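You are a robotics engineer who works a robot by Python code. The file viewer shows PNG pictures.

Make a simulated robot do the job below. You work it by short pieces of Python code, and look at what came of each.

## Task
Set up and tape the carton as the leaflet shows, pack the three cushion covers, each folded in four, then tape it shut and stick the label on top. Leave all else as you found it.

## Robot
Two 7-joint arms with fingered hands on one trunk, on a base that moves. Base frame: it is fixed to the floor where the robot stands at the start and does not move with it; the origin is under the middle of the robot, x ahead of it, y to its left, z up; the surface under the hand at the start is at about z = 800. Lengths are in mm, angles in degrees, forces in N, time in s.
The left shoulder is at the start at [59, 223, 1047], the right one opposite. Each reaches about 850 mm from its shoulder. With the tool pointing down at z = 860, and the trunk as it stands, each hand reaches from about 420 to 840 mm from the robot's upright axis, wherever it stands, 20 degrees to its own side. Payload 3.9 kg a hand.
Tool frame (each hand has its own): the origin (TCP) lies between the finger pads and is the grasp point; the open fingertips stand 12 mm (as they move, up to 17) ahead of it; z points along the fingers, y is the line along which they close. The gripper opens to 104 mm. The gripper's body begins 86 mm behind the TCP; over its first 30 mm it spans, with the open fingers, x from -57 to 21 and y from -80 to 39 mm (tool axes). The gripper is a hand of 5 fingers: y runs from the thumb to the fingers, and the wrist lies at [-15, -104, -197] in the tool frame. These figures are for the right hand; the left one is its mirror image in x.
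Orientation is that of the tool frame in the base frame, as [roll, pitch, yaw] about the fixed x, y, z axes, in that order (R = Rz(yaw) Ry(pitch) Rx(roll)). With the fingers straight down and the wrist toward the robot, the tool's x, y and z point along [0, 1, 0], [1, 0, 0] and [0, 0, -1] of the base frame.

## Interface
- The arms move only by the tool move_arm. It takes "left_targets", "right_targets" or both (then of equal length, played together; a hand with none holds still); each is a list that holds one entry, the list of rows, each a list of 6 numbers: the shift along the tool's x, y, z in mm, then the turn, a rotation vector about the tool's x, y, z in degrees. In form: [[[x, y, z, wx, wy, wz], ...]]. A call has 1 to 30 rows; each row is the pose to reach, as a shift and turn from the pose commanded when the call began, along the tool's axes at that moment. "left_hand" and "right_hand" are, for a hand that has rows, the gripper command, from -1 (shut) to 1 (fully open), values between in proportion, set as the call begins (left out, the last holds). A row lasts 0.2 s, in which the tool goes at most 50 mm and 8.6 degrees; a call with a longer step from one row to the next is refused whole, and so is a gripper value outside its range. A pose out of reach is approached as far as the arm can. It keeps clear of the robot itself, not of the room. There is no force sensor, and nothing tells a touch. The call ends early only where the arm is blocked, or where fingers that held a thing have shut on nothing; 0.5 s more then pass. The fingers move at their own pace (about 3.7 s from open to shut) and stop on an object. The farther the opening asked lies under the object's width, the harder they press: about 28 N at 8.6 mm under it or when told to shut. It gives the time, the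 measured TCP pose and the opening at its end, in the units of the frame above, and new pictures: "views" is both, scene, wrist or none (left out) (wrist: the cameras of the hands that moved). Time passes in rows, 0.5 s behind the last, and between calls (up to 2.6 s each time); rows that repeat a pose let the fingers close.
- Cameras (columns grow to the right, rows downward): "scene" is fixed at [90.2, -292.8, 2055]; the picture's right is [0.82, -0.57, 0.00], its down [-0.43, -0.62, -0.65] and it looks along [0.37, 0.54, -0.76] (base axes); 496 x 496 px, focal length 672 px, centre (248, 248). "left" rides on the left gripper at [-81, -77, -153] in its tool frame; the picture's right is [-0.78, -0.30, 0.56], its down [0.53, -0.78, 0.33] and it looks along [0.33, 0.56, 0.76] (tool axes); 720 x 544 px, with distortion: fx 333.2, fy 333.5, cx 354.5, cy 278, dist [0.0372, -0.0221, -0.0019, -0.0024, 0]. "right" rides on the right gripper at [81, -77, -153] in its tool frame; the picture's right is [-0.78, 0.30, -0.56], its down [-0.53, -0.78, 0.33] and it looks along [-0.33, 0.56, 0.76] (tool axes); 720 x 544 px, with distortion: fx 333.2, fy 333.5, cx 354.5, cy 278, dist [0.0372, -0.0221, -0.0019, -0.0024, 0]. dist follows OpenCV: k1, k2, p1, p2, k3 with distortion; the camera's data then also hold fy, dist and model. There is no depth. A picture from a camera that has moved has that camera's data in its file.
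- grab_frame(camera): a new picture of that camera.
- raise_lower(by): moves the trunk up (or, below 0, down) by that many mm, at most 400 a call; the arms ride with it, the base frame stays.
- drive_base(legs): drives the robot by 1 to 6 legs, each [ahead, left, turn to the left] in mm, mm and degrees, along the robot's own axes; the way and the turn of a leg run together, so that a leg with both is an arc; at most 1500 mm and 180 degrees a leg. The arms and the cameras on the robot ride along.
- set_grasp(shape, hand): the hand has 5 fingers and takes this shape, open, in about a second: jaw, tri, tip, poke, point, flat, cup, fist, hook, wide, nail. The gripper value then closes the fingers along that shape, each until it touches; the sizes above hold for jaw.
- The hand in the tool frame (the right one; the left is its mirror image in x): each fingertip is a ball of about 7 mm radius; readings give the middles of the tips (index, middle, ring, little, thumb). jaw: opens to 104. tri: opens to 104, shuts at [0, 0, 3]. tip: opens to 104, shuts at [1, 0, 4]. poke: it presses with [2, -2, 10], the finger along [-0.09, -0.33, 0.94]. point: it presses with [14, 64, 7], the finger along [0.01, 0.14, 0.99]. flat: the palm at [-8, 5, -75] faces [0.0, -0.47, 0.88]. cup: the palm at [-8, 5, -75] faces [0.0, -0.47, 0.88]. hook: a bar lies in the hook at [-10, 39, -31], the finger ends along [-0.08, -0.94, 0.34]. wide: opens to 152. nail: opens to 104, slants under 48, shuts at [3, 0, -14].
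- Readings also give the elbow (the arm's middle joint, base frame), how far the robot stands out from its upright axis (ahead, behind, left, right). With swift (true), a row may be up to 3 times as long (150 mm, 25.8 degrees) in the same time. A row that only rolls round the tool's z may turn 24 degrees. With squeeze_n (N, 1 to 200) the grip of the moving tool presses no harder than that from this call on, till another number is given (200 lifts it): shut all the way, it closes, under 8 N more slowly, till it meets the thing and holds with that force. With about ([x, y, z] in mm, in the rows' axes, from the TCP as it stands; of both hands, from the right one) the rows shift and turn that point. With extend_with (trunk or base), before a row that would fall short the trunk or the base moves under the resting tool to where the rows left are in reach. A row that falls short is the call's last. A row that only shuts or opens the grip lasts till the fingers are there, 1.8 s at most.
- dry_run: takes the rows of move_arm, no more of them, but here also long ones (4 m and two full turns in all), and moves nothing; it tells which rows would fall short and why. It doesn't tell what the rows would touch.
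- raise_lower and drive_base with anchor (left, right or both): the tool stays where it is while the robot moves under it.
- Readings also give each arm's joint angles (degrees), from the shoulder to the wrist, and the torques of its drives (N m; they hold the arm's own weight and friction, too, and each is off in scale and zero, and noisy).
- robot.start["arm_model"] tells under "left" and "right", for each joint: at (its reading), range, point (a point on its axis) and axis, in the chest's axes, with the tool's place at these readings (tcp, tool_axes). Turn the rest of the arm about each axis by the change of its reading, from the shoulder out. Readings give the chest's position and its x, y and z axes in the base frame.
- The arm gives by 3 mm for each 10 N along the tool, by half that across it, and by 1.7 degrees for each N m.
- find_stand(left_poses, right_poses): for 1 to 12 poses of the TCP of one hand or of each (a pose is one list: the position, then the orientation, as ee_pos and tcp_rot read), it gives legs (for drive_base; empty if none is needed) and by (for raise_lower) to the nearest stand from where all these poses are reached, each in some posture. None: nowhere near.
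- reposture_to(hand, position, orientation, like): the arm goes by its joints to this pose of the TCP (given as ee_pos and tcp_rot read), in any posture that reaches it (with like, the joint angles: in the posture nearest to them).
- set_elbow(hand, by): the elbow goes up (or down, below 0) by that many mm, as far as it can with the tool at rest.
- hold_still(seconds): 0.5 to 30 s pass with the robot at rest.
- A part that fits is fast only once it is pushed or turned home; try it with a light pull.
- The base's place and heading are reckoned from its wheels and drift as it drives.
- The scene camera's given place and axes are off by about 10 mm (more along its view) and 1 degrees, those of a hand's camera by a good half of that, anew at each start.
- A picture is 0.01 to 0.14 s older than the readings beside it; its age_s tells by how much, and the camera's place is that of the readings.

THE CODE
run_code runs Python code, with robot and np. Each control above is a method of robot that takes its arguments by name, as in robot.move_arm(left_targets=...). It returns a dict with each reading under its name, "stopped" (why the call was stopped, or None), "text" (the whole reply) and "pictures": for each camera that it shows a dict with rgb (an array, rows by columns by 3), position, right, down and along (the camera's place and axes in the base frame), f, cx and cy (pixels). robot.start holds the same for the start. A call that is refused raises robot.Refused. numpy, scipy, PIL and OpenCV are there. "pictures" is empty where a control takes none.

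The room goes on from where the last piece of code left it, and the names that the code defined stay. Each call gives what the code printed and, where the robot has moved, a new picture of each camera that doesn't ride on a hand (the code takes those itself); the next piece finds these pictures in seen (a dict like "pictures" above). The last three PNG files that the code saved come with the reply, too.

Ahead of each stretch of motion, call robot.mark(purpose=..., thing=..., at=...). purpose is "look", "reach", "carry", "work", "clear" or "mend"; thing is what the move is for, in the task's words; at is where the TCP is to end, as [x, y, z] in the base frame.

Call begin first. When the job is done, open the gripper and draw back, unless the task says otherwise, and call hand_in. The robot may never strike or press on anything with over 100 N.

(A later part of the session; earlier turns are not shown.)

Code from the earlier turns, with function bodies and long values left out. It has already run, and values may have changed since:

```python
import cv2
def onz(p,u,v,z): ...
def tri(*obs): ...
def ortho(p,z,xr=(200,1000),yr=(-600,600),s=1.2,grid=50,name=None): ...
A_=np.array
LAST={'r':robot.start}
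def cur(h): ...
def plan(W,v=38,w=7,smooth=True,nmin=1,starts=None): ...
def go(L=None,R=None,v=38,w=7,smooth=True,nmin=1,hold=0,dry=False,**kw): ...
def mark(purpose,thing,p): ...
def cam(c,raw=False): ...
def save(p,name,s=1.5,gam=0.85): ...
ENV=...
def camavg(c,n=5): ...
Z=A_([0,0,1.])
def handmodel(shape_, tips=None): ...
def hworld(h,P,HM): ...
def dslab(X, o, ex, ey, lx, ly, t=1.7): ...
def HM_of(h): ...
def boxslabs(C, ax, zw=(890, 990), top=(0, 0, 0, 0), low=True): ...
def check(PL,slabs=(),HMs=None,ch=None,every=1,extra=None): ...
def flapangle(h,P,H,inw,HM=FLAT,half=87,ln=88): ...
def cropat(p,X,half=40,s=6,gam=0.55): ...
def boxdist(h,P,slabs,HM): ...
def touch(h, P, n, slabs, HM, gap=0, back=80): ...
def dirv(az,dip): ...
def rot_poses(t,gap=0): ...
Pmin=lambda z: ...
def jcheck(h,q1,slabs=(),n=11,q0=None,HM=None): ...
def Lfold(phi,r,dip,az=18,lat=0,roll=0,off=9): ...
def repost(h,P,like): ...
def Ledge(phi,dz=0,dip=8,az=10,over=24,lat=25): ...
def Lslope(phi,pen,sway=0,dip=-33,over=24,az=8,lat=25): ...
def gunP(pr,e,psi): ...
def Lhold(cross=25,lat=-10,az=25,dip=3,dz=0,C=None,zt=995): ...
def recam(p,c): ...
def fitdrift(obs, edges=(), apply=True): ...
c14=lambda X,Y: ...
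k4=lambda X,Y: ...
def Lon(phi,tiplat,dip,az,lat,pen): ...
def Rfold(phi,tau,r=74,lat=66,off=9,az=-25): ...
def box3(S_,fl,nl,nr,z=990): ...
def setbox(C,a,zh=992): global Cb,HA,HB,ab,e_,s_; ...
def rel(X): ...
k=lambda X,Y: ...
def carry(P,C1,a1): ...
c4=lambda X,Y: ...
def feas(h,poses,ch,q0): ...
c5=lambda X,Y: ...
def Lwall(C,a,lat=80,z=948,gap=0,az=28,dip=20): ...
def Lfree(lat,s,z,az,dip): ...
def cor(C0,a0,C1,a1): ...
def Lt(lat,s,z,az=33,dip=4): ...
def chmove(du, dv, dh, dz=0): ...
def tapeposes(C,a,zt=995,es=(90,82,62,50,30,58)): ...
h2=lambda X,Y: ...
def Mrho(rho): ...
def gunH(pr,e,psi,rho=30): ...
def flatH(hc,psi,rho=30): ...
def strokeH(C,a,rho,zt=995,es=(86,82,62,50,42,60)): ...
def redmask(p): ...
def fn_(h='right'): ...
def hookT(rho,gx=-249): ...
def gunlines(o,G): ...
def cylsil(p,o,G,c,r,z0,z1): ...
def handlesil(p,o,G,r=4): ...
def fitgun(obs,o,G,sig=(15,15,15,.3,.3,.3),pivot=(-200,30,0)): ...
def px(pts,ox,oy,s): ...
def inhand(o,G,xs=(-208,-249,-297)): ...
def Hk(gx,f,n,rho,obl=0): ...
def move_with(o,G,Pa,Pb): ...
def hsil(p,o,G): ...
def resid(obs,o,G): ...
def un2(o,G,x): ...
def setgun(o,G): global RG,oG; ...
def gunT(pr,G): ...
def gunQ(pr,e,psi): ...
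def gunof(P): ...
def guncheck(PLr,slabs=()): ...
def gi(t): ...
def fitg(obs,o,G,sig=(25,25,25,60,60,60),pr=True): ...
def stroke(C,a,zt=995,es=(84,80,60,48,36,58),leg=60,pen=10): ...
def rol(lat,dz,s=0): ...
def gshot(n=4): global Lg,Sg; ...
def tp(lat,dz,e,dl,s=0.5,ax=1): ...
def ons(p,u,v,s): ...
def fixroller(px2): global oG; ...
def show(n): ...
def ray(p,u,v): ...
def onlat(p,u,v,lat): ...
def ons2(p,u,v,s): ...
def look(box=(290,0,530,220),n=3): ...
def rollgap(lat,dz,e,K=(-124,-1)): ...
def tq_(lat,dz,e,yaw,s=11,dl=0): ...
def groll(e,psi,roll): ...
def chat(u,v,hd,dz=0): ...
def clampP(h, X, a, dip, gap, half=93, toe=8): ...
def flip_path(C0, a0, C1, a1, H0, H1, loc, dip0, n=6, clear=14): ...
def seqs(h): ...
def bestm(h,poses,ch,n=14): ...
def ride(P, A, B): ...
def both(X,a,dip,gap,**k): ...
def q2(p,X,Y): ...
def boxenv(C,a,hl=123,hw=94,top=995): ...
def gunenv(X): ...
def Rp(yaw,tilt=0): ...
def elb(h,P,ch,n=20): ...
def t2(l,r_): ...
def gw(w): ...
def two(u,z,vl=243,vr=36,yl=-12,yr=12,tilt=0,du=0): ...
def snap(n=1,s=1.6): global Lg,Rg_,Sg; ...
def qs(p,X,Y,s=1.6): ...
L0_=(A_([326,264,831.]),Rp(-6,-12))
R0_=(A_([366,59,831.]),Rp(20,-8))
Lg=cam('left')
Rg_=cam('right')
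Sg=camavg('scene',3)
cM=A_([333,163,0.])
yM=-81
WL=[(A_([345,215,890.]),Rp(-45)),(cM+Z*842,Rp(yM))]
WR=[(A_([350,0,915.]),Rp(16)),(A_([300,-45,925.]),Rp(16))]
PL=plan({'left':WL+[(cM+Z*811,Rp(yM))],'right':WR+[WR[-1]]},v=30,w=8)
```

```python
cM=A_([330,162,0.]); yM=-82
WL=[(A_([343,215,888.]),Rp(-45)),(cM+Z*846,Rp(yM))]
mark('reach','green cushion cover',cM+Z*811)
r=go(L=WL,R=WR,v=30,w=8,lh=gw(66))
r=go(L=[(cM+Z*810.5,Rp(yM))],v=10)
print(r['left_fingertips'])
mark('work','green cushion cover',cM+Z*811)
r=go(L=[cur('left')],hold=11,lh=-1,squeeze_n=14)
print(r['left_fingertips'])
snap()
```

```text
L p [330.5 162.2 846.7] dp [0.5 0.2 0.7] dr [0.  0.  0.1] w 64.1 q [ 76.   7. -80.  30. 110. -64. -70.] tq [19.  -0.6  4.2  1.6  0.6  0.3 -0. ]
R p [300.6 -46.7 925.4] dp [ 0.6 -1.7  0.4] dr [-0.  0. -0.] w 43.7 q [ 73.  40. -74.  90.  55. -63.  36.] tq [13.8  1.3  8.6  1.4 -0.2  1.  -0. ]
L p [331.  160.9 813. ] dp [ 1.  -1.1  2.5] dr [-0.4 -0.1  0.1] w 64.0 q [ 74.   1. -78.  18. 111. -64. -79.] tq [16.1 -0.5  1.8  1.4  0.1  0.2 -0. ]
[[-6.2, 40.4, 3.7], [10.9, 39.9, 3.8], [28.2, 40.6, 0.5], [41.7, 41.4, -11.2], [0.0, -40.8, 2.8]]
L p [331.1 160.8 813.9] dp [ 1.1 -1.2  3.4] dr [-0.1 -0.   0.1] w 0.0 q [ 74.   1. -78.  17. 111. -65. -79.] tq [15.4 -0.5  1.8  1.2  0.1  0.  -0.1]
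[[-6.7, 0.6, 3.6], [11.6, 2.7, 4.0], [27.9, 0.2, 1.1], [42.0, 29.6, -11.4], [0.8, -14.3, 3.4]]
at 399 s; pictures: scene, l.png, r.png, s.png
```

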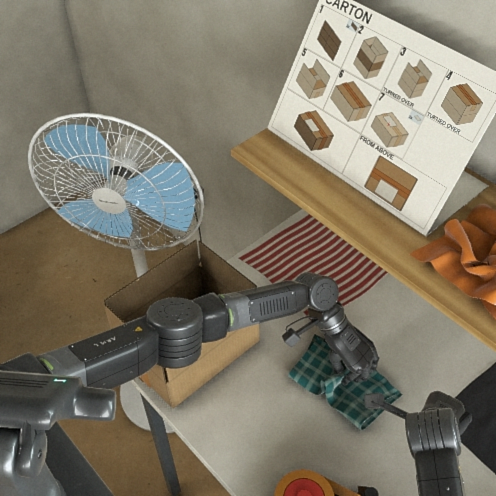

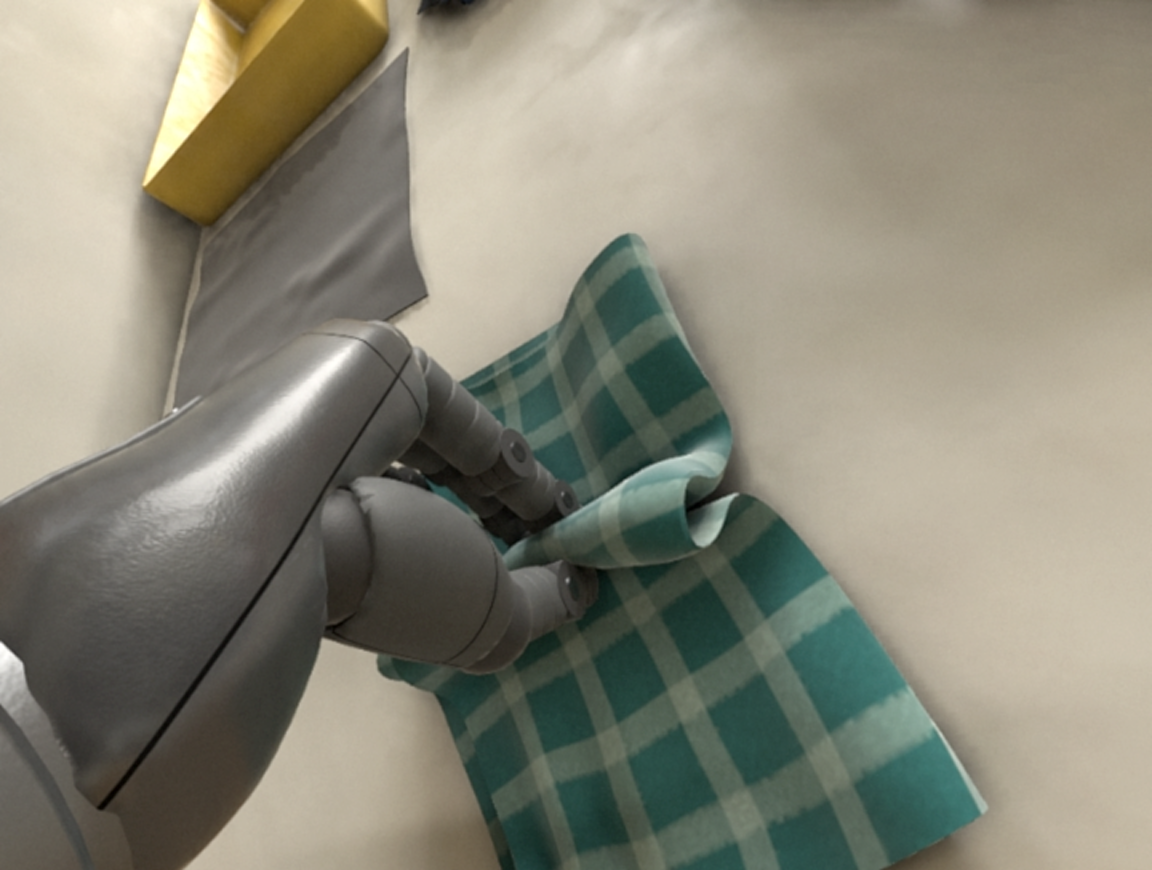

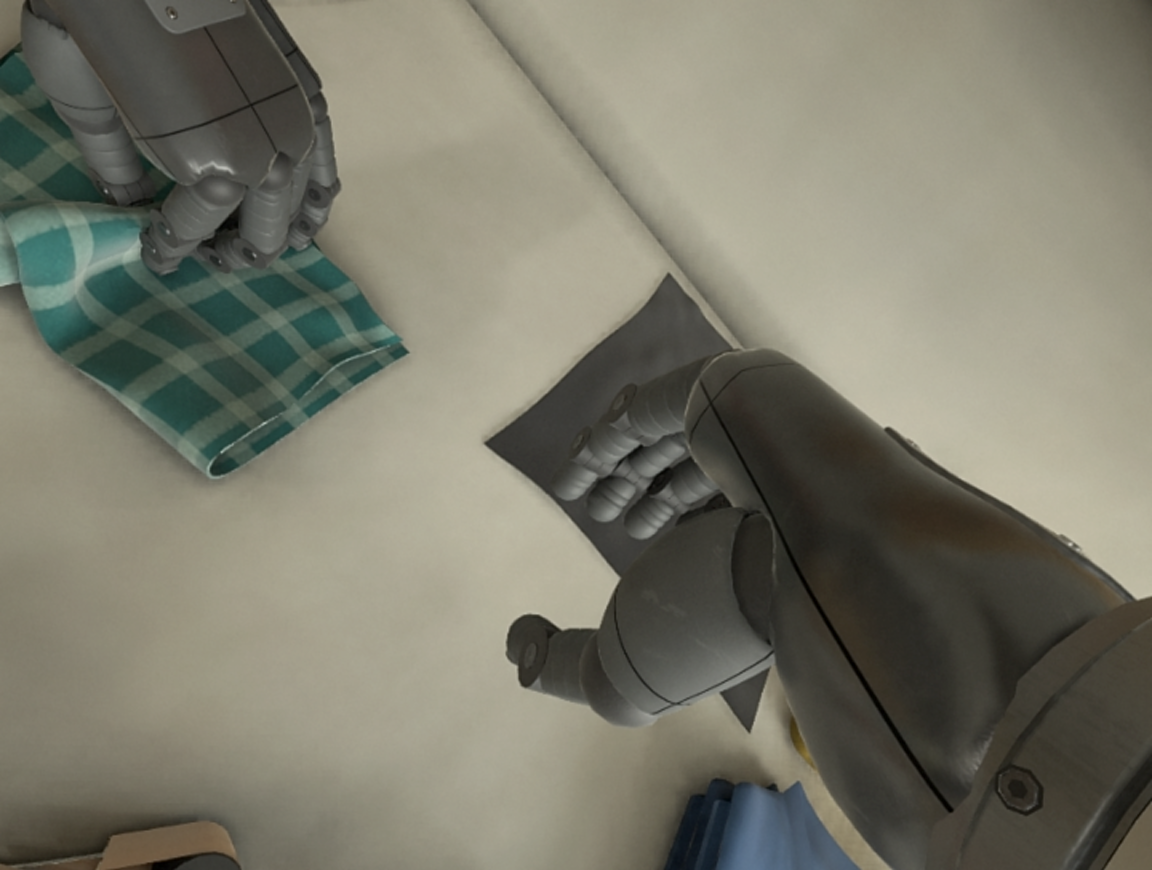

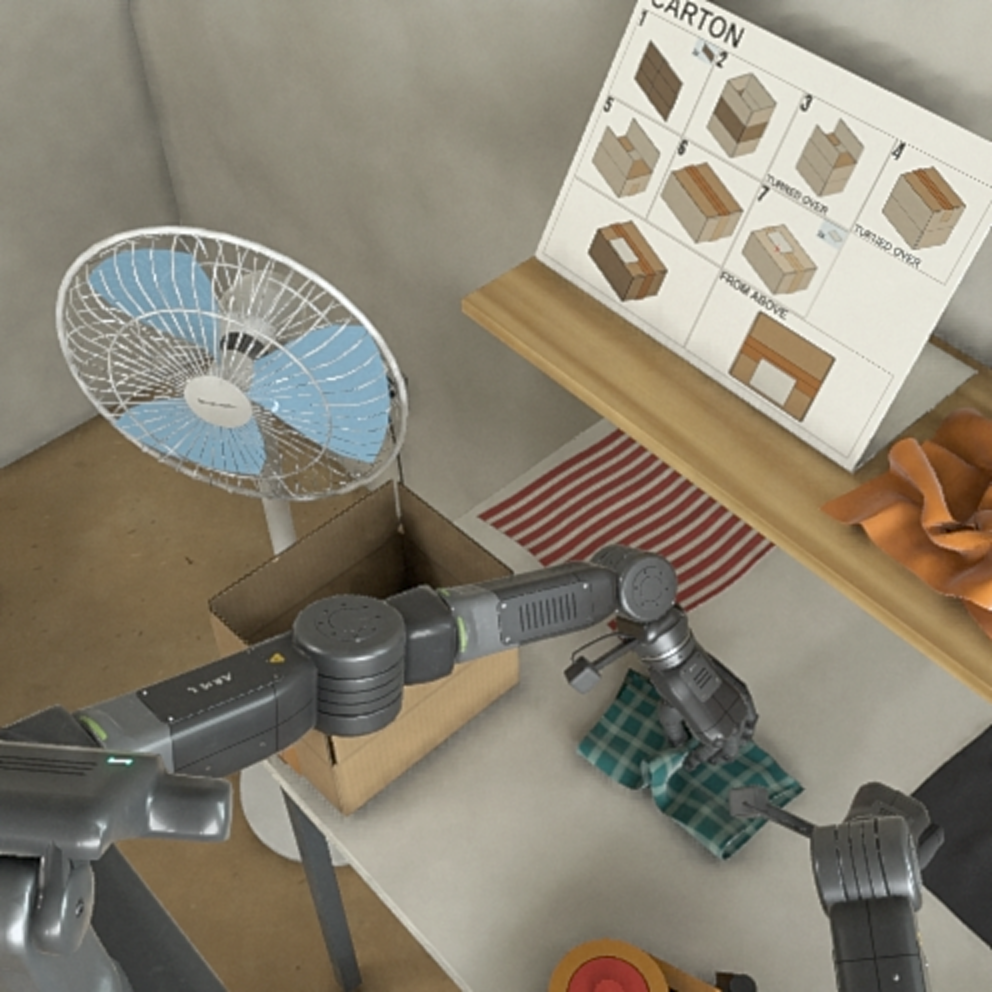

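```python
WL=[(A_([326,162,850.]),Rp(yM)),(A_([285,170,950.]),Rp(-85))]
mark('carry','green cushion cover',[142,400,850])
r=go(L=WL,v=20)
print(r['left_fingertips'])
snap()
```

```text
L p [285.1 170.3 950.6] dp [0.1 0.3 0.6] dr [0.1 0.  0.1] w 0.0 q [ 85.  22. -84.  61. 111. -66. -53.] tq [18.  -0.1  6.9  1.   0.5  0.6  0. ]
[[-6.5, 3.0, 3.0], [10.9, 3.2, 4.1], [27.9, 0.2, 1.1], [42.0, 23.3, -11.9], [1.0, -12.8, 4.6]]
at 403 s; pictures: scene, l.png, r.png, s.png
```

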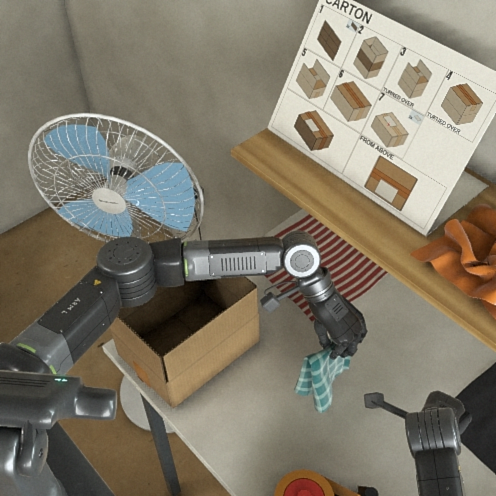

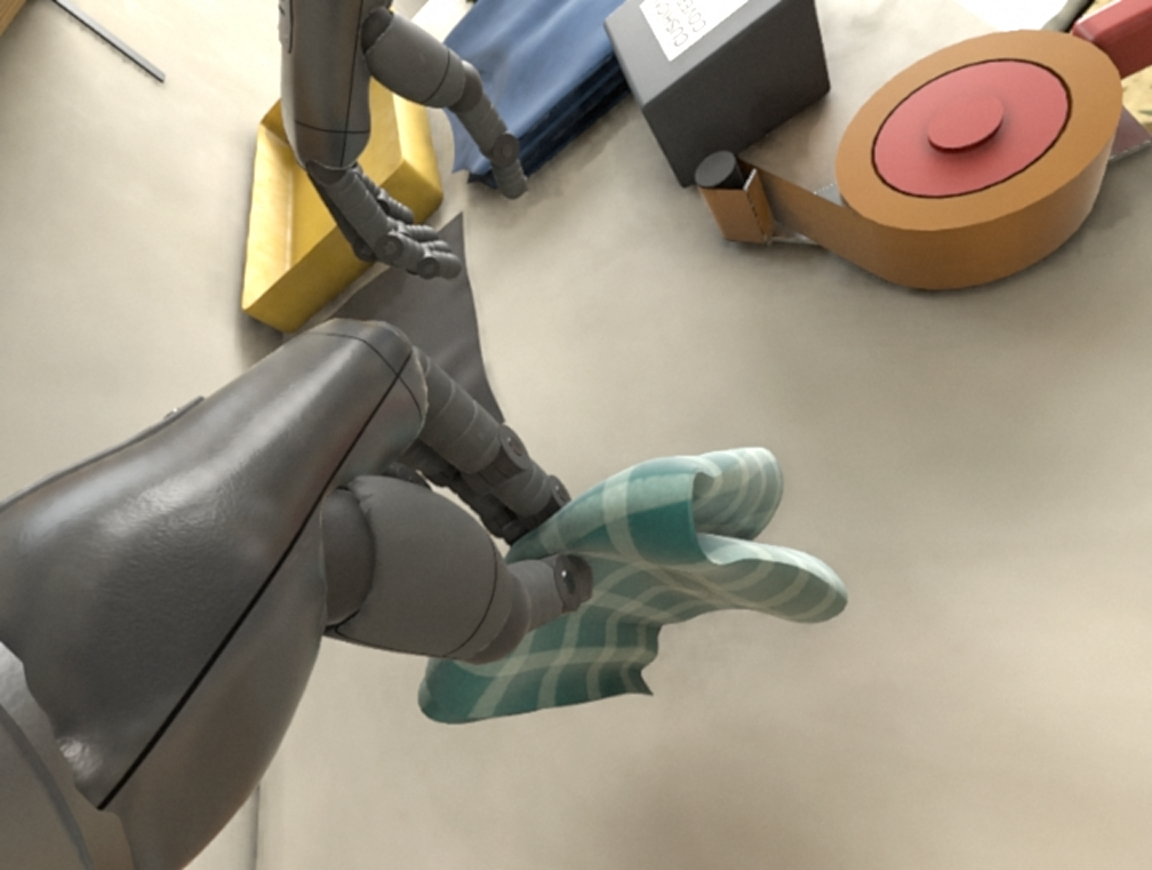

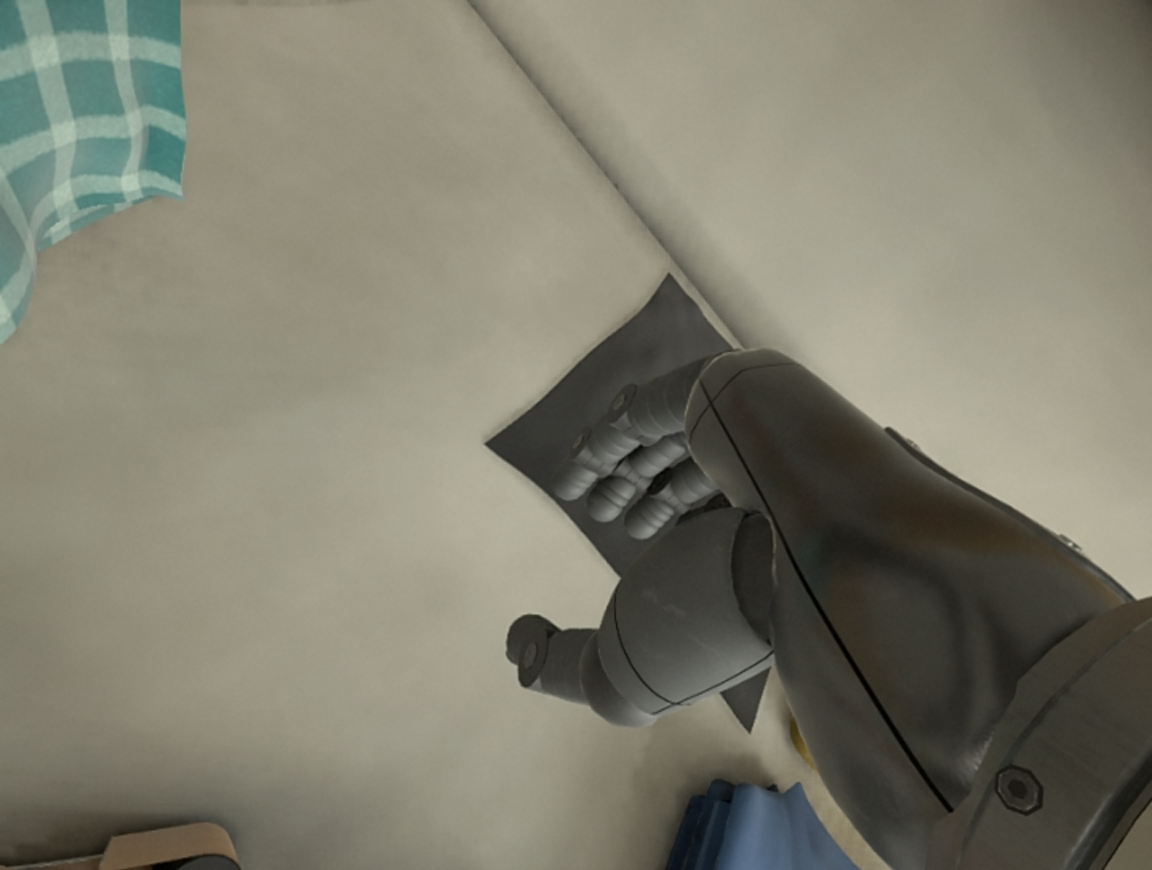

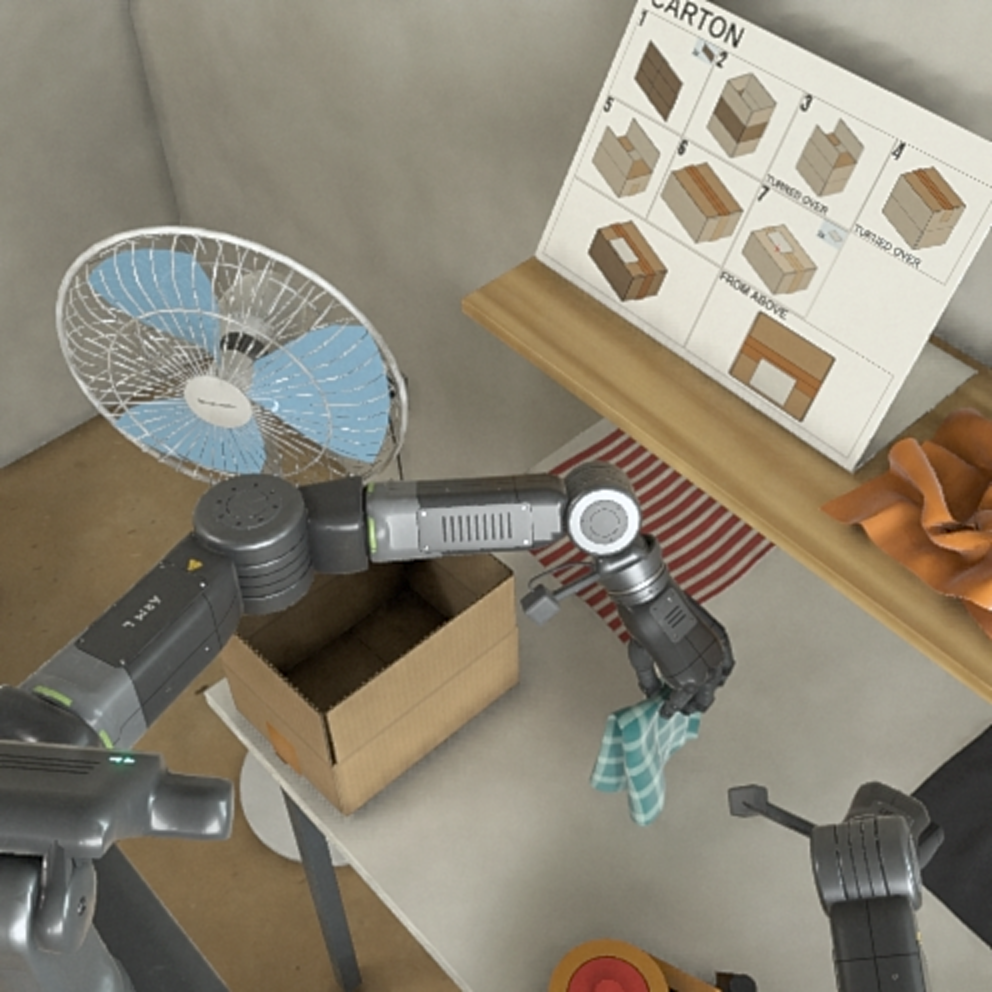

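```python
WL=[(A_([240,210,1060.]),Rp(-70)),(A_([175,320,1135.]),Rp(-35)),(A_([125,450,1125.]),Rp(0,-5))]
W2=[(A_([108,453,990.]),Rp(0,-12)),(A_([105,453,925.]),Rp(0,-18)),(A_([160,454,898.]),Rp(0,-20)),(A_([190,455,850.]),Rp(0,-20))]
ENVc=ENV.pop('carton'); PL=plan({'left':WL+W2},v=34,w=7); check(PL); ENV['carton']=ENVc
go(L=WL+W2,dry=True)
r=go(L=WL,v=32,w=7)
print(r['left_fingertips'])
snap()
```

```text
left n 25 ikerr 0 marg 22 q [ 83.  60. -98.  94.  74. -60.  38.] {'table': (37, 'fing', 24), 'shelf': (63, 'wrist', 0)}
23 rows: every row is in reach
left fingertips at the last pose, as now bent (base frame): [[459.0, 477.0, 845.0], [458.0, 490.0, 845.0], [454.0, 507.0, 849.0], [475.0, 525.0, 854.0], [445.0, 479.0, 850.0]]
L p [ 125.1  449.7 1124.6] dp [ 0.1 -0.3 -0.4] dr [ 0.   0.2 -0.3] w 0.0 q [116.  75. -89. 118.  86. -86.  42.] tq [ 9.6 -4.9  7.1 -1.9 -0.4  0.4 -0.1]
[[-2.9, 2.6, 4.4], [10.9, 3.2, 4.1], [28.2, 0.0, -0.3], [42.3, 13.9, -13.3], [2.0, -12.0, 3.9]]
at 408 s; pictures: scene, l.png, r.png, s.png
```

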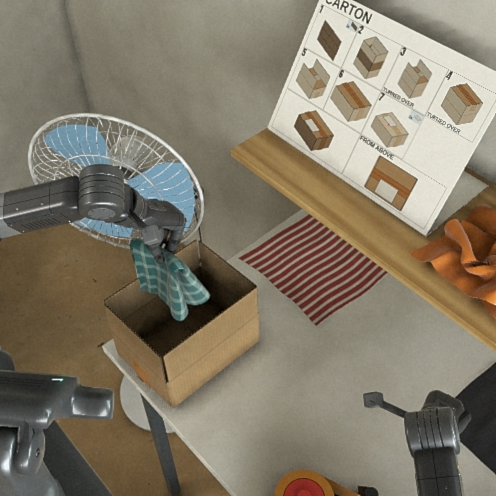

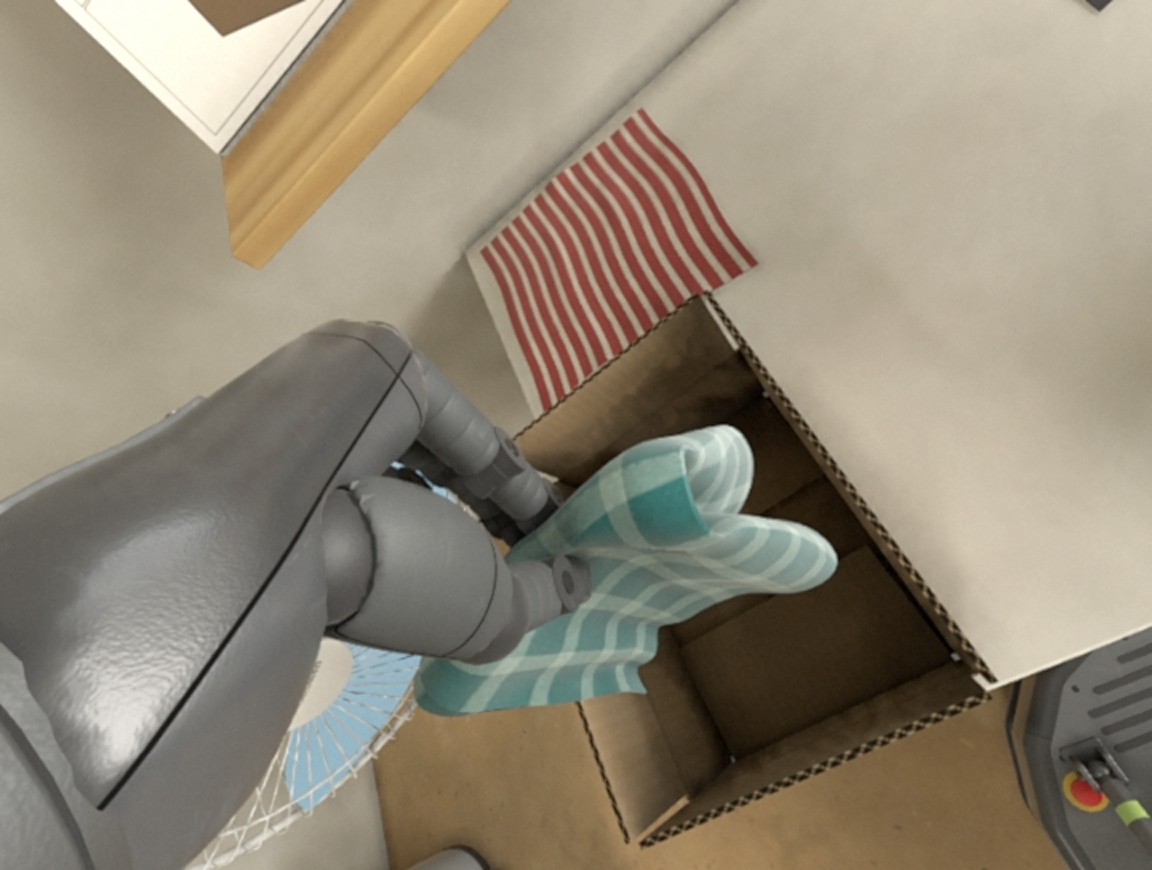

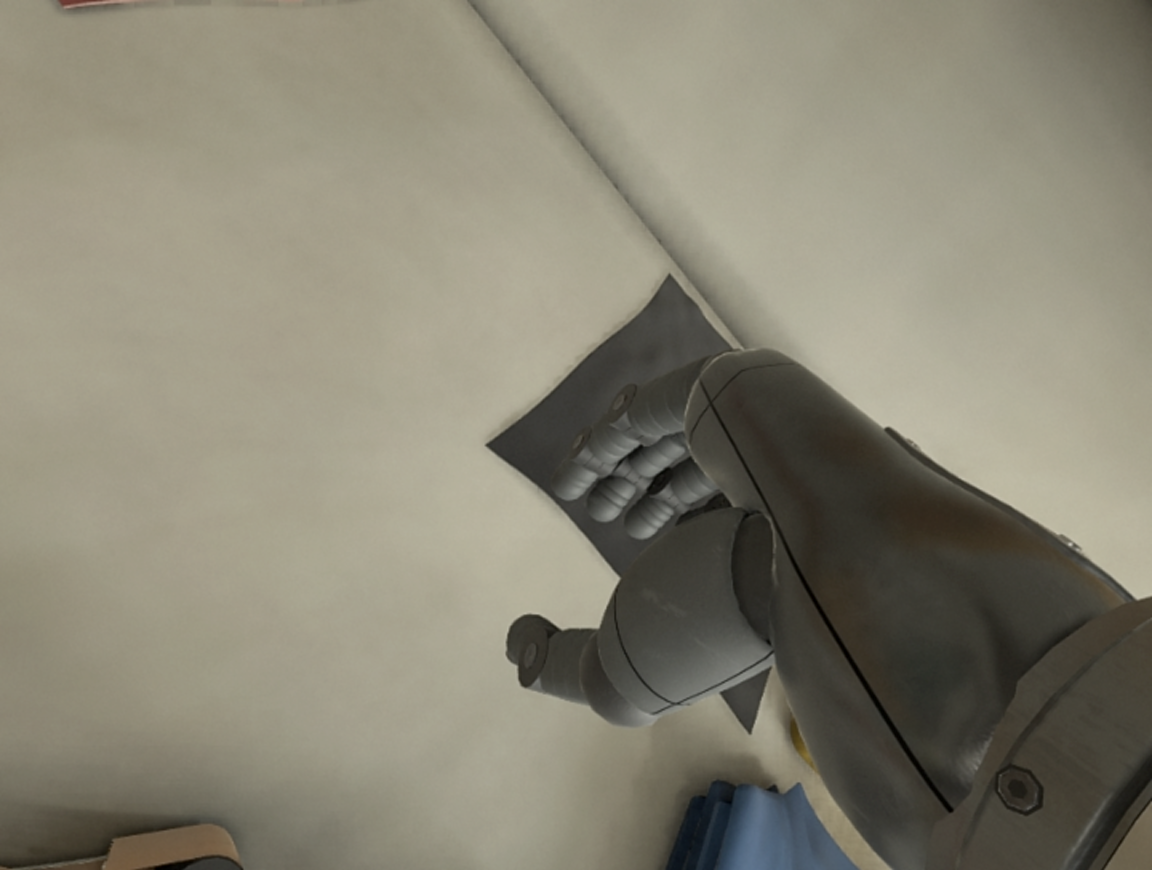

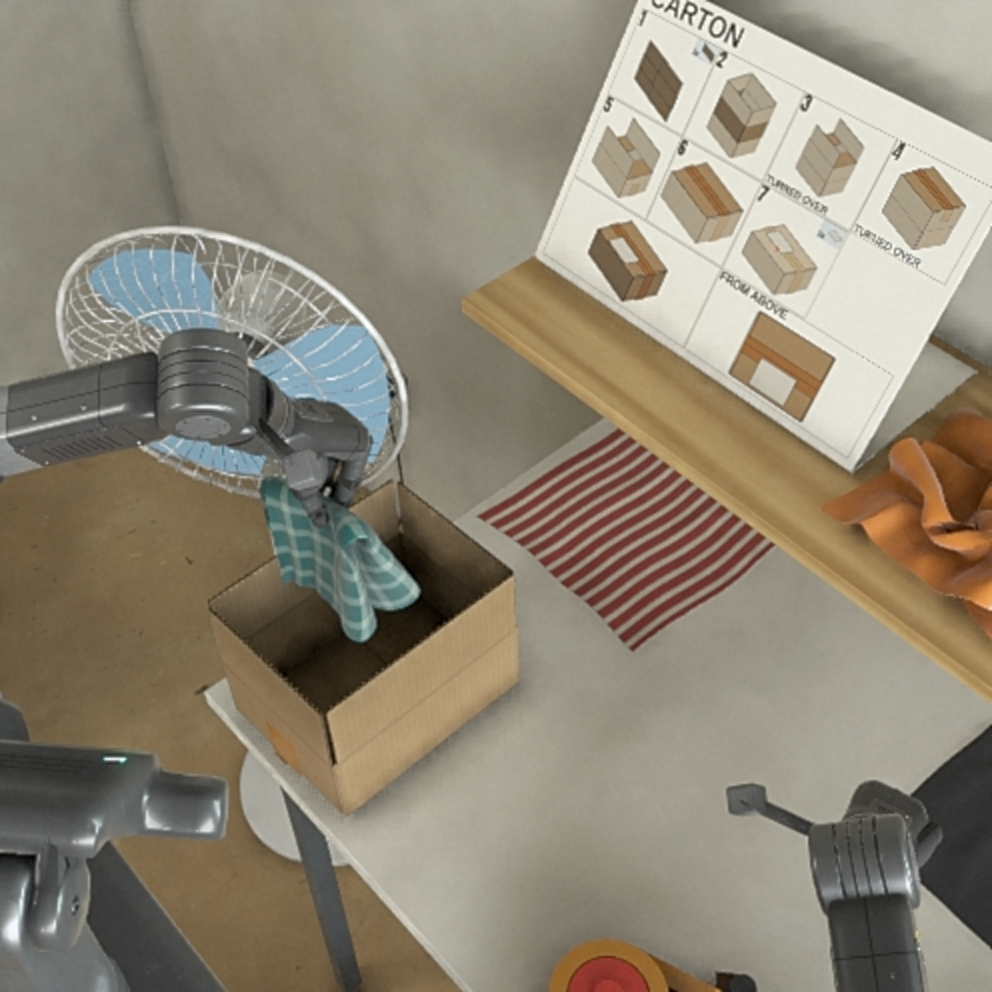

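```python
print('rim',[onz(*qs(Lg,*p),993).round() for p in [(706,293),(995,685),(640,845),(628,840),(515,435)]])
print('rim tri',tri(qs(Lg,706,293),q2(Sg,514,573)),tri(qs(Lg,993,688),q2(Sg,326,711)),tri(qs(Lg,636,844),q2(Sg,209,601)))
print('ends',tri(qs(Lg,828,562),q2(Sg,360,637)),tri(qs(Lg,745,450),q2(Sg,415,597)),tri(qs(Lg,646,692),q2(Sg,283,580)),tri(qs(Lg,422,695),q2(Sg,265,485)))
```

```text
rim [array([262., 361., 993.]), array([ 28., 359., 993.]), array([ 18., 535., 993.]), array([ 22., 541., 993.]), array([261., 517., 993.])]
rim tri (array([262.7, 361.1, 993.5]), [0.7, 0.7]) (array([ 27.7, 359.8, 994.6]), [0.6, 0.6]) (array([ 19.2, 536.3, 996.4]), [0.9, 0.9])
ends (array([  91.9,  385. , 1024.2]), [0.4, 0.4]) (array([ 157.8,  388.7, 1019.9]), [2.7, 2.7]) (array([  76.2,  483.9, 1030.3]), [0.5, 0.5]) (array([ 103.4,  531.5, 1112.4]), [3.1, 3.1])
at 408 s; pictures: none, as the robot has not moved
```

```python
def Rq(yaw,tilt,roll):
    R=Rp(yaw,tilt); return R@cv2.Rodrigues(np.radians(roll)*A_([0,1.,0]))[0]
print(Rq(0,-20,5)@A_([-81,-77,-158.]),Rq(0,-20,-5)@A_([-81,-77,-158.]))
W2=[(A_([114,444,1010.]),Rp(0,-12)),(A_([106,444,922.]),Rp(0,-18)),(A_([135,444,903.]),Rp(0,-20)),(A_([175,445,882.]),Rq(0,-20,-3))]
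r=go(L=W2,v=20,w=5)
Lg=cam('left'); save(Lg,'l.png',2,gam=0.7)
```

```text
[-20.94 -94.46 167.61] [-16.11 -66.92 180.88]
L p [174.9 444.8 882.1] dp [-0.1 -0.2  0.1] dr [ 0. -0. -0.] w 0.0 q [  93.   63. -106.  100.   79.  -61.   42.] tq [12.8  0.3  7.2 -0.3 -0.2  0.2 -0. ]
at 412 s; pictures: scene, l.png
```

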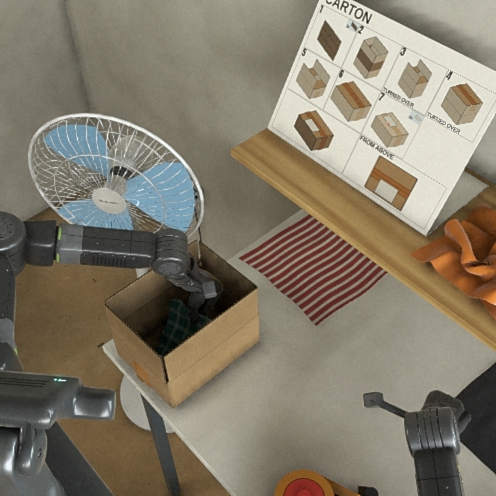

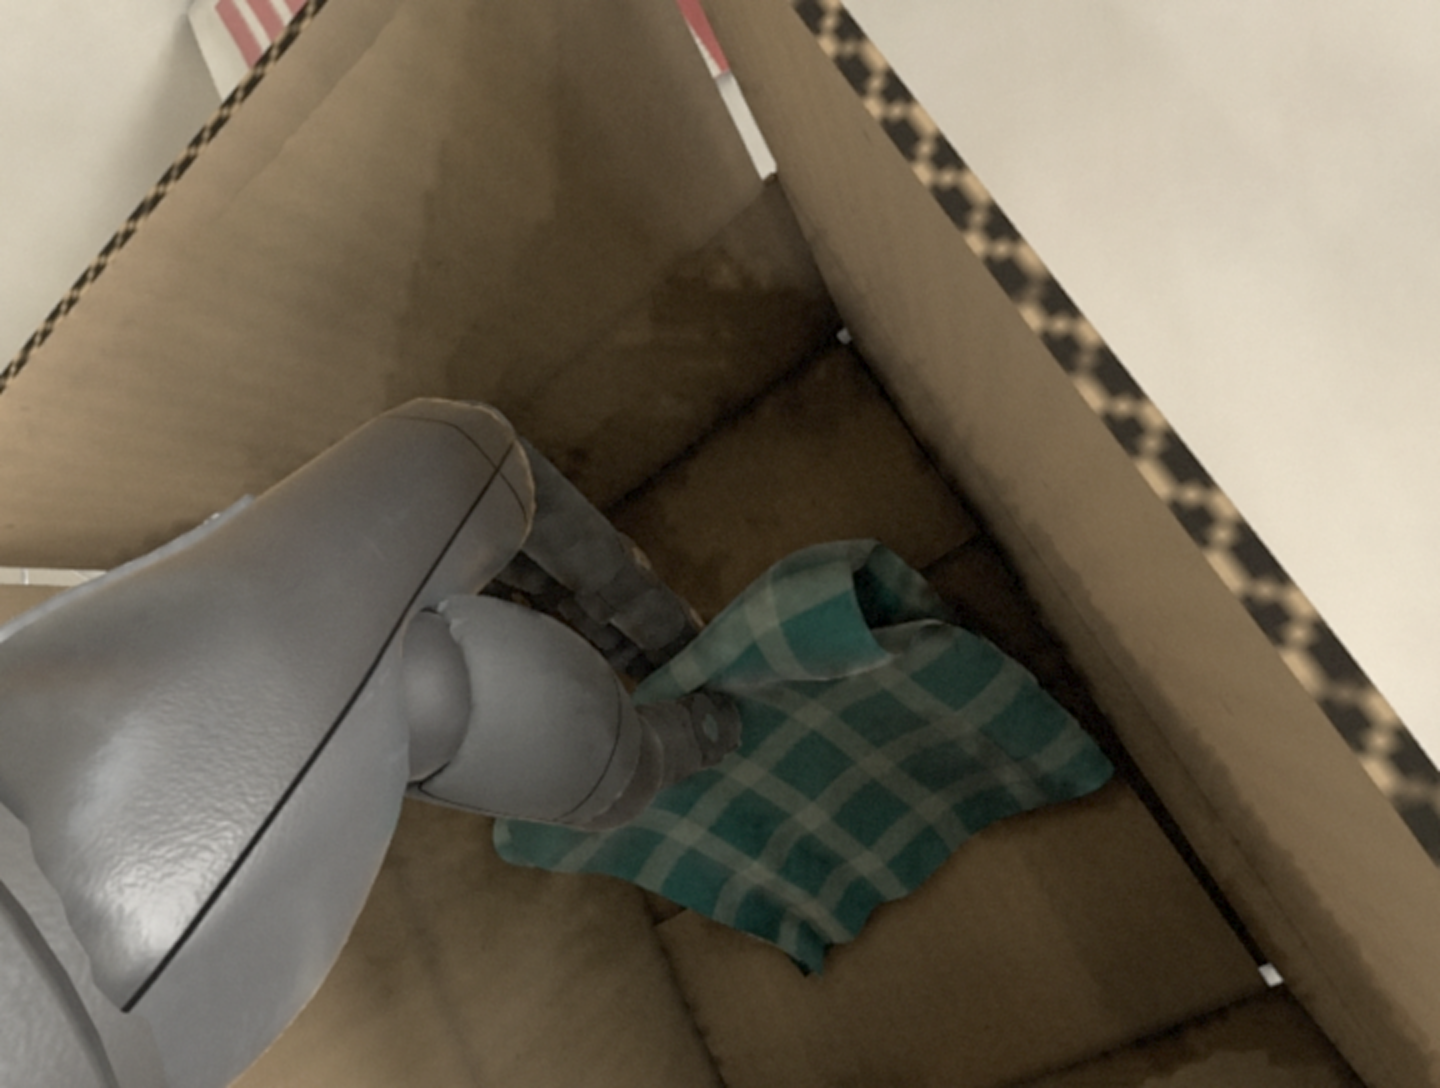

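```python
snap(); print(cur('left'),cur('right')); print(LAST['r']['text'][:1500])
```

```text
(array([175., 445., 882.]), array([[-0.02,  0.94, -0.34],
       [ 1.  ,  0.  , -0.05],
       [-0.05, -0.34, -0.94]])) (array([300., -45., 925.]), array([[-0.28,  0.96,  0.  ],
       [ 0.96,  0.28,  0.  ],
       [ 0.  ,  0.  , -1.  ]]))
t: 411.5
left_ee_pos: [443.6, 466.7, 882.1]
left_tcp_rot: [-160.0, 2.8, 98.8]
left_width: 0.0
left_shape: jaw
left_fingertips: [[-2.9, 2.6, 4.4], [10.9, 3.2, 4.1], [28.2, 0.0, -0.3], [42.3, 13.9, -13.3], [2.0, -12.0, 3.9]]
left_joint angles: [93.0, 63.1, -105.5, 99.6, 78.6, -60.6, 41.5]
left_joint torques: [12.81, 0.31, 7.2, -0.28, -0.22, 0.25, -0.04]
left_elbow: [142.0, 610.0, 1180.0]
right_ee_pos: [634.5, -2.1, 925.9]
right_tcp_rot: [-180.0, 0.1, 113.8]
right_width: 43.7
right_shape: jaw
right_fingertips: [[5.6, 29.0, 3.8], [-11.1, 28.7, 3.7], [-27.8, 29.1, -0.5], [-41.7, 31.5, -12.4], [-0.5, -29.7, 3.1]]
right_joint angles: [73.7, 40.0, -73.4, 89.8, 55.4, -63.2, 35.5]
right_joint torques: [13.94, 0.85, 7.58, 1.91, -0.12, 0.94, -0.11]
right_elbow: [355.0, -295.0, 1105.0]
left joints allow a turn about the tool's z of: [120.0, -150.0]
trunk travel left (down, up): [-300.0, 92.0]
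robot x, y, heading: [28.5, 83.0, 7.8]
stands out: [660.0, 370.0, 580.0, 490.0]
chest position: [9.4, 80.8, 1182.9]
chest axes: [[0.9899, 0.1377, -0.0348], [-0.1378, 0.9905, -0.0007], [0.0344, 0.0055, 0.9994]]
at 412 s; pictures: l.png, r.png, s.png
```

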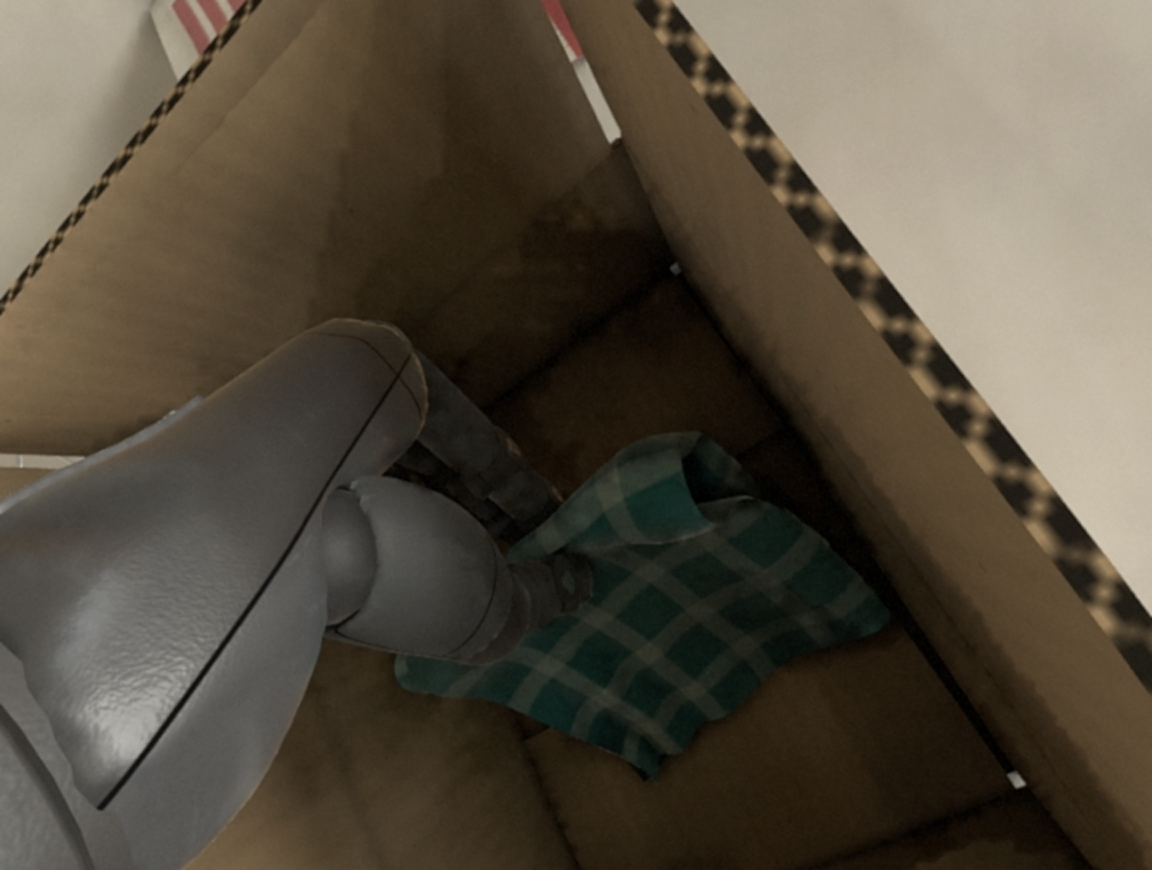

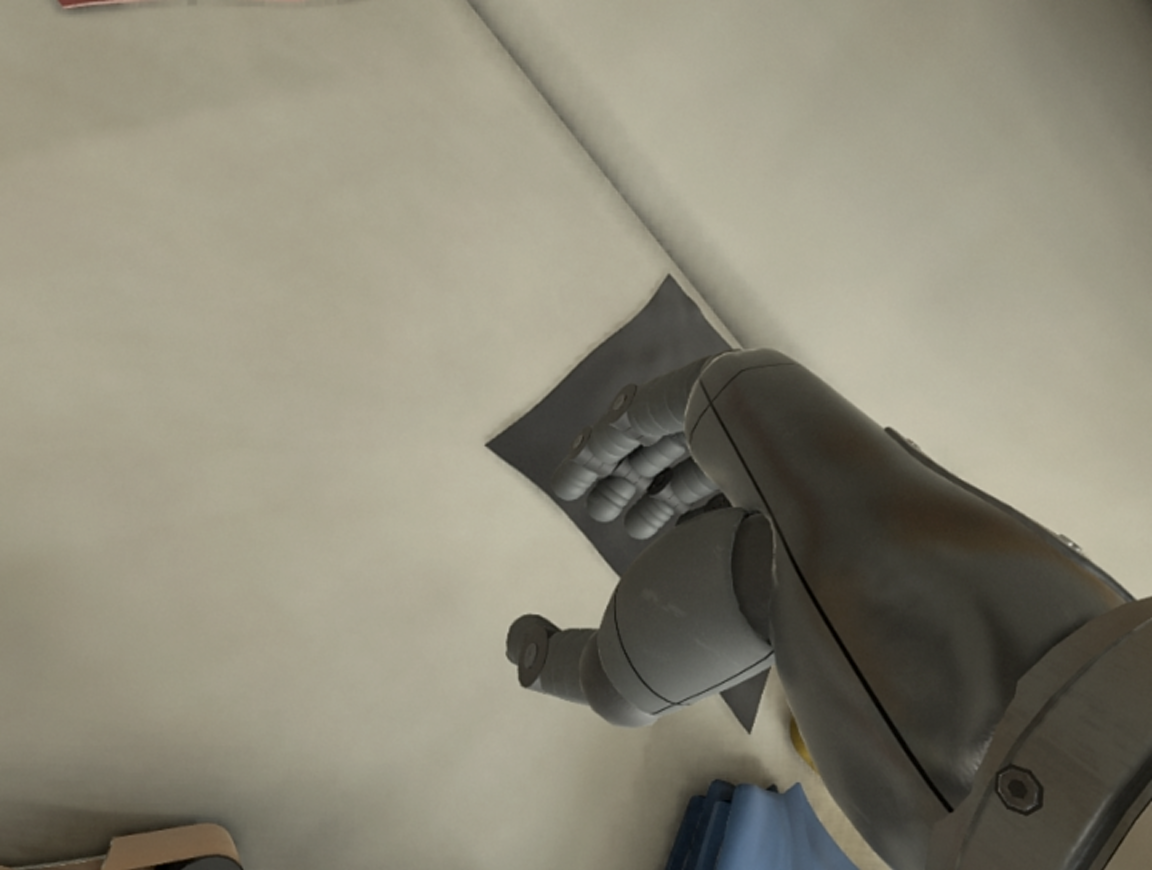

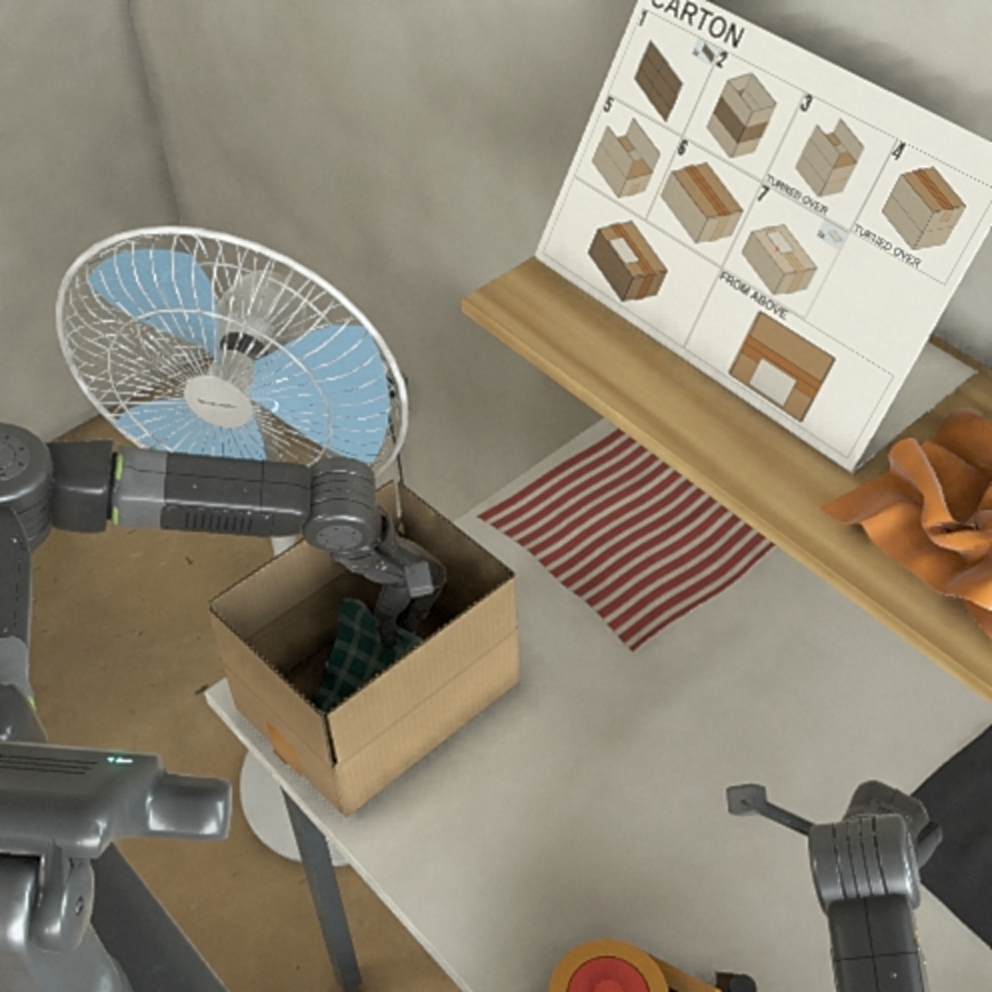

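```python
HM=HM_of('left'); print(HM[0]); 
```

```text
['wrist', 'neck', 'neck', 'cam', 'cam', 'palm', 'palm', 'palm', 'palm', 'palm', 'palm', 'palm', 'palm', 'palm', 'palm', 'palm', 'palm', 'fing', 'fing', 'fing', 'fing', 'fing', 'fing', 'fing', 'fing', 'fing', 'fing', 'fing', 'fing', 'fing', 'fing', 'fing', 'fing', 'fing', 'fing', 'fing', 'fing', 'fing', 'fing', 'fing', 'fing', 'fing', 'fing', 'fing', 'fing', 'fing', 'fing', 'fing', 'fing', 'thumb', 'thumb', 'thumb', 'thumb', 'thumb', 'thumb', 'thumb', 'thumb', 'thumb']
at 412 s; pictures: none, as the robot has not moved
```

```python
SL=boxslabs((142,450),1,zw=(902,902),top=(0,0,0,0))
HMo=handmodel('jaw',[[5.6,27,3.8],[-11.1,27,3.7],[-27.8,27,-0.5],[-41.7,30,-12.4],[-0.5,-27,3.1]])
for P in [cur('left'),(A_([195,447,850.]),Rq(0,-20,-5)),(A_([200,447,845.]),Rq(0,-20,-5)),(A_([205,447,845.]),Rq(0,-24,-5)),(A_([195,452,850.]),Rq(0,-20,-5))]:
    X=hworld('left',P,HMo)
    print(P[0],[ (round(float((dslab(X,*s)-HMo[2]).min())),HMo[0][int((dslab(X,*s)-HMo[2]).argmin())]) for s in SL], X[3].round(),X[4].round(),HMo[2][3:5])
# cloth's ends
for (x,y) in [(888,620),(655,780),(397,672),(690,435),(760,500)]:
    print((x,y),onz(*qs(Lg,x,y),812).round(), onz(*qs(Lg,x,y),850).round())
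print(onz(*qs(Lg,676,268),806).round(),onz(*qs(Lg,1016,779),806).round())
```

```text
[175. 445. 882.] [(115, 'thumb'), (109, 'thumb'), (14, 'fing'), (14, 'fing'), (40, 'fing'), (33, 'palm'), (68, 'fing'), (45, 'cam')] [ 158.  372. 1061.] [ 158.  408. 1061.] [22.  9.]
[195. 447. 850.] [(130, 'thumb'), (114, 'wrist'), (-6, 'fing'), (4, 'fing'), (33, 'fing'), (26, 'palm'), (70, 'fing'), (18, 'cam')] [ 179.  380. 1031.] [ 179.  416. 1030.] [22.  9.]
[200. 447. 845.] [(134, 'thumb'), (116, 'wrist'), (-9, 'fing'), (-1, 'fing'), (33, 'fing'), (26, 'palm'), (70, 'fing'), (14, 'cam')] [ 184.  380. 1026.] [ 184.  416. 1025.] [22.  9.]
[205. 447. 845.] [(144, 'thumb'), (135, 'wrist'), (-10, 'fing'), (-11, 'palm'), (33, 'fing'), (27, 'palm'), (70, 'fing'), (14, 'cam')] [ 202.  380. 1027.] [ 201.  416. 1026.] [22.  9.]
[195. 452. 850.] [(130, 'thumb'), (114, 'wrist'), (-6, 'fing'), (3, 'fing'), (28, 'fing'), (21, 'palm'), (75, 'fing'), (21, 'cam')] [ 179.  385. 1031.] [ 179.  421. 1030.] [22.  9.]
(888, 620) [ 94. 367. 812.] [104. 368. 850.]
(655, 780) [ 72. 484. 812.] [ 86. 466. 850.]
(397, 672) [165. 591. 812.] [164. 556. 850.]
(690, 435) [193. 395. 812.] [188. 391. 850.]
(760, 500) [155. 384. 812.] [155. 382. 850.]
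[265. 361. 806.] [ 28. 360. 806.]
at 412 s; pictures: none, as the robot has not moved
```

```python
for P in [(A_([195,449,848.]),Rq(0,-10,-5)),(A_([192,449,848.]),Rq(0,-8,-5)),(A_([196,449,846.]),Rq(0,-5,-5)),(A_([200,449,900.]),Rq(0,-5,-5))]:
    X=hworld('left',P,HMo)
    print(P[0],[ (round(float((dslab(X,*s)-HMo[2]).min())),HMo[0][int((dslab(X,*s)-HMo[2]).argmin())]) for s in SL], X[3].round(),X[4].round(),HMo[2][3:5])
ca=ENV.pop('carton')
W=[(A_([188,447,866.]),Rq(0,-14,-4)),(A_([195,449,848.]),Rq(0,-7,-5))]
PL=plan({'left':W},12,3); check(PL,SL,{'left':HMo})
ENV['carton']=ca
```

```text
[195. 449. 848.] [(118, 'thumb'), (77, 'wrist'), (-2, 'fing'), (9, 'fing'), (32, 'fing'), (24, 'palm'), (72, 'fing'), (13, 'cam')] [ 148.  382. 1023.] [ 148.  418. 1022.] [22.  9.]
[192. 449. 848.] [(113, 'thumb'), (67, 'wrist'), (2, 'fing'), (13, 'fing'), (32, 'fing'), (24, 'palm'), (72, 'fing'), (12, 'cam')] [ 139.  382. 1022.] [ 138.  418. 1020.] [22.  9.]
[196. 449. 846.] [(114, 'thumb'), (58, 'wrist'), (-1, 'fing'), (11, 'fing'), (32, 'fing'), (24, 'palm'), (72, 'fing'), (8, 'cam')] [ 134.  382. 1017.] [ 134.  418. 1015.] [22.  9.]
[200. 449. 900.] [(129, 'thumb'), (98, 'wrist'), (12, 'fing'), (-5, 'fing'), (40, 'fing'), (27, 'palm'), (72, 'fing'), (57, 'cam')] [ 138.  382. 1071.] [ 138.  418. 1069.] [22.  9.]
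left n 5 ikerr 0 marg 42 q [  83.   67. -102.  102.   62.  -46.   50.] {'table': (32, 'fing', 4), 'leg': (119, 'thumb', 4), 'box': (0, 'fing', 4)}
at 412 s; pictures: none, as the robot has not moved
```

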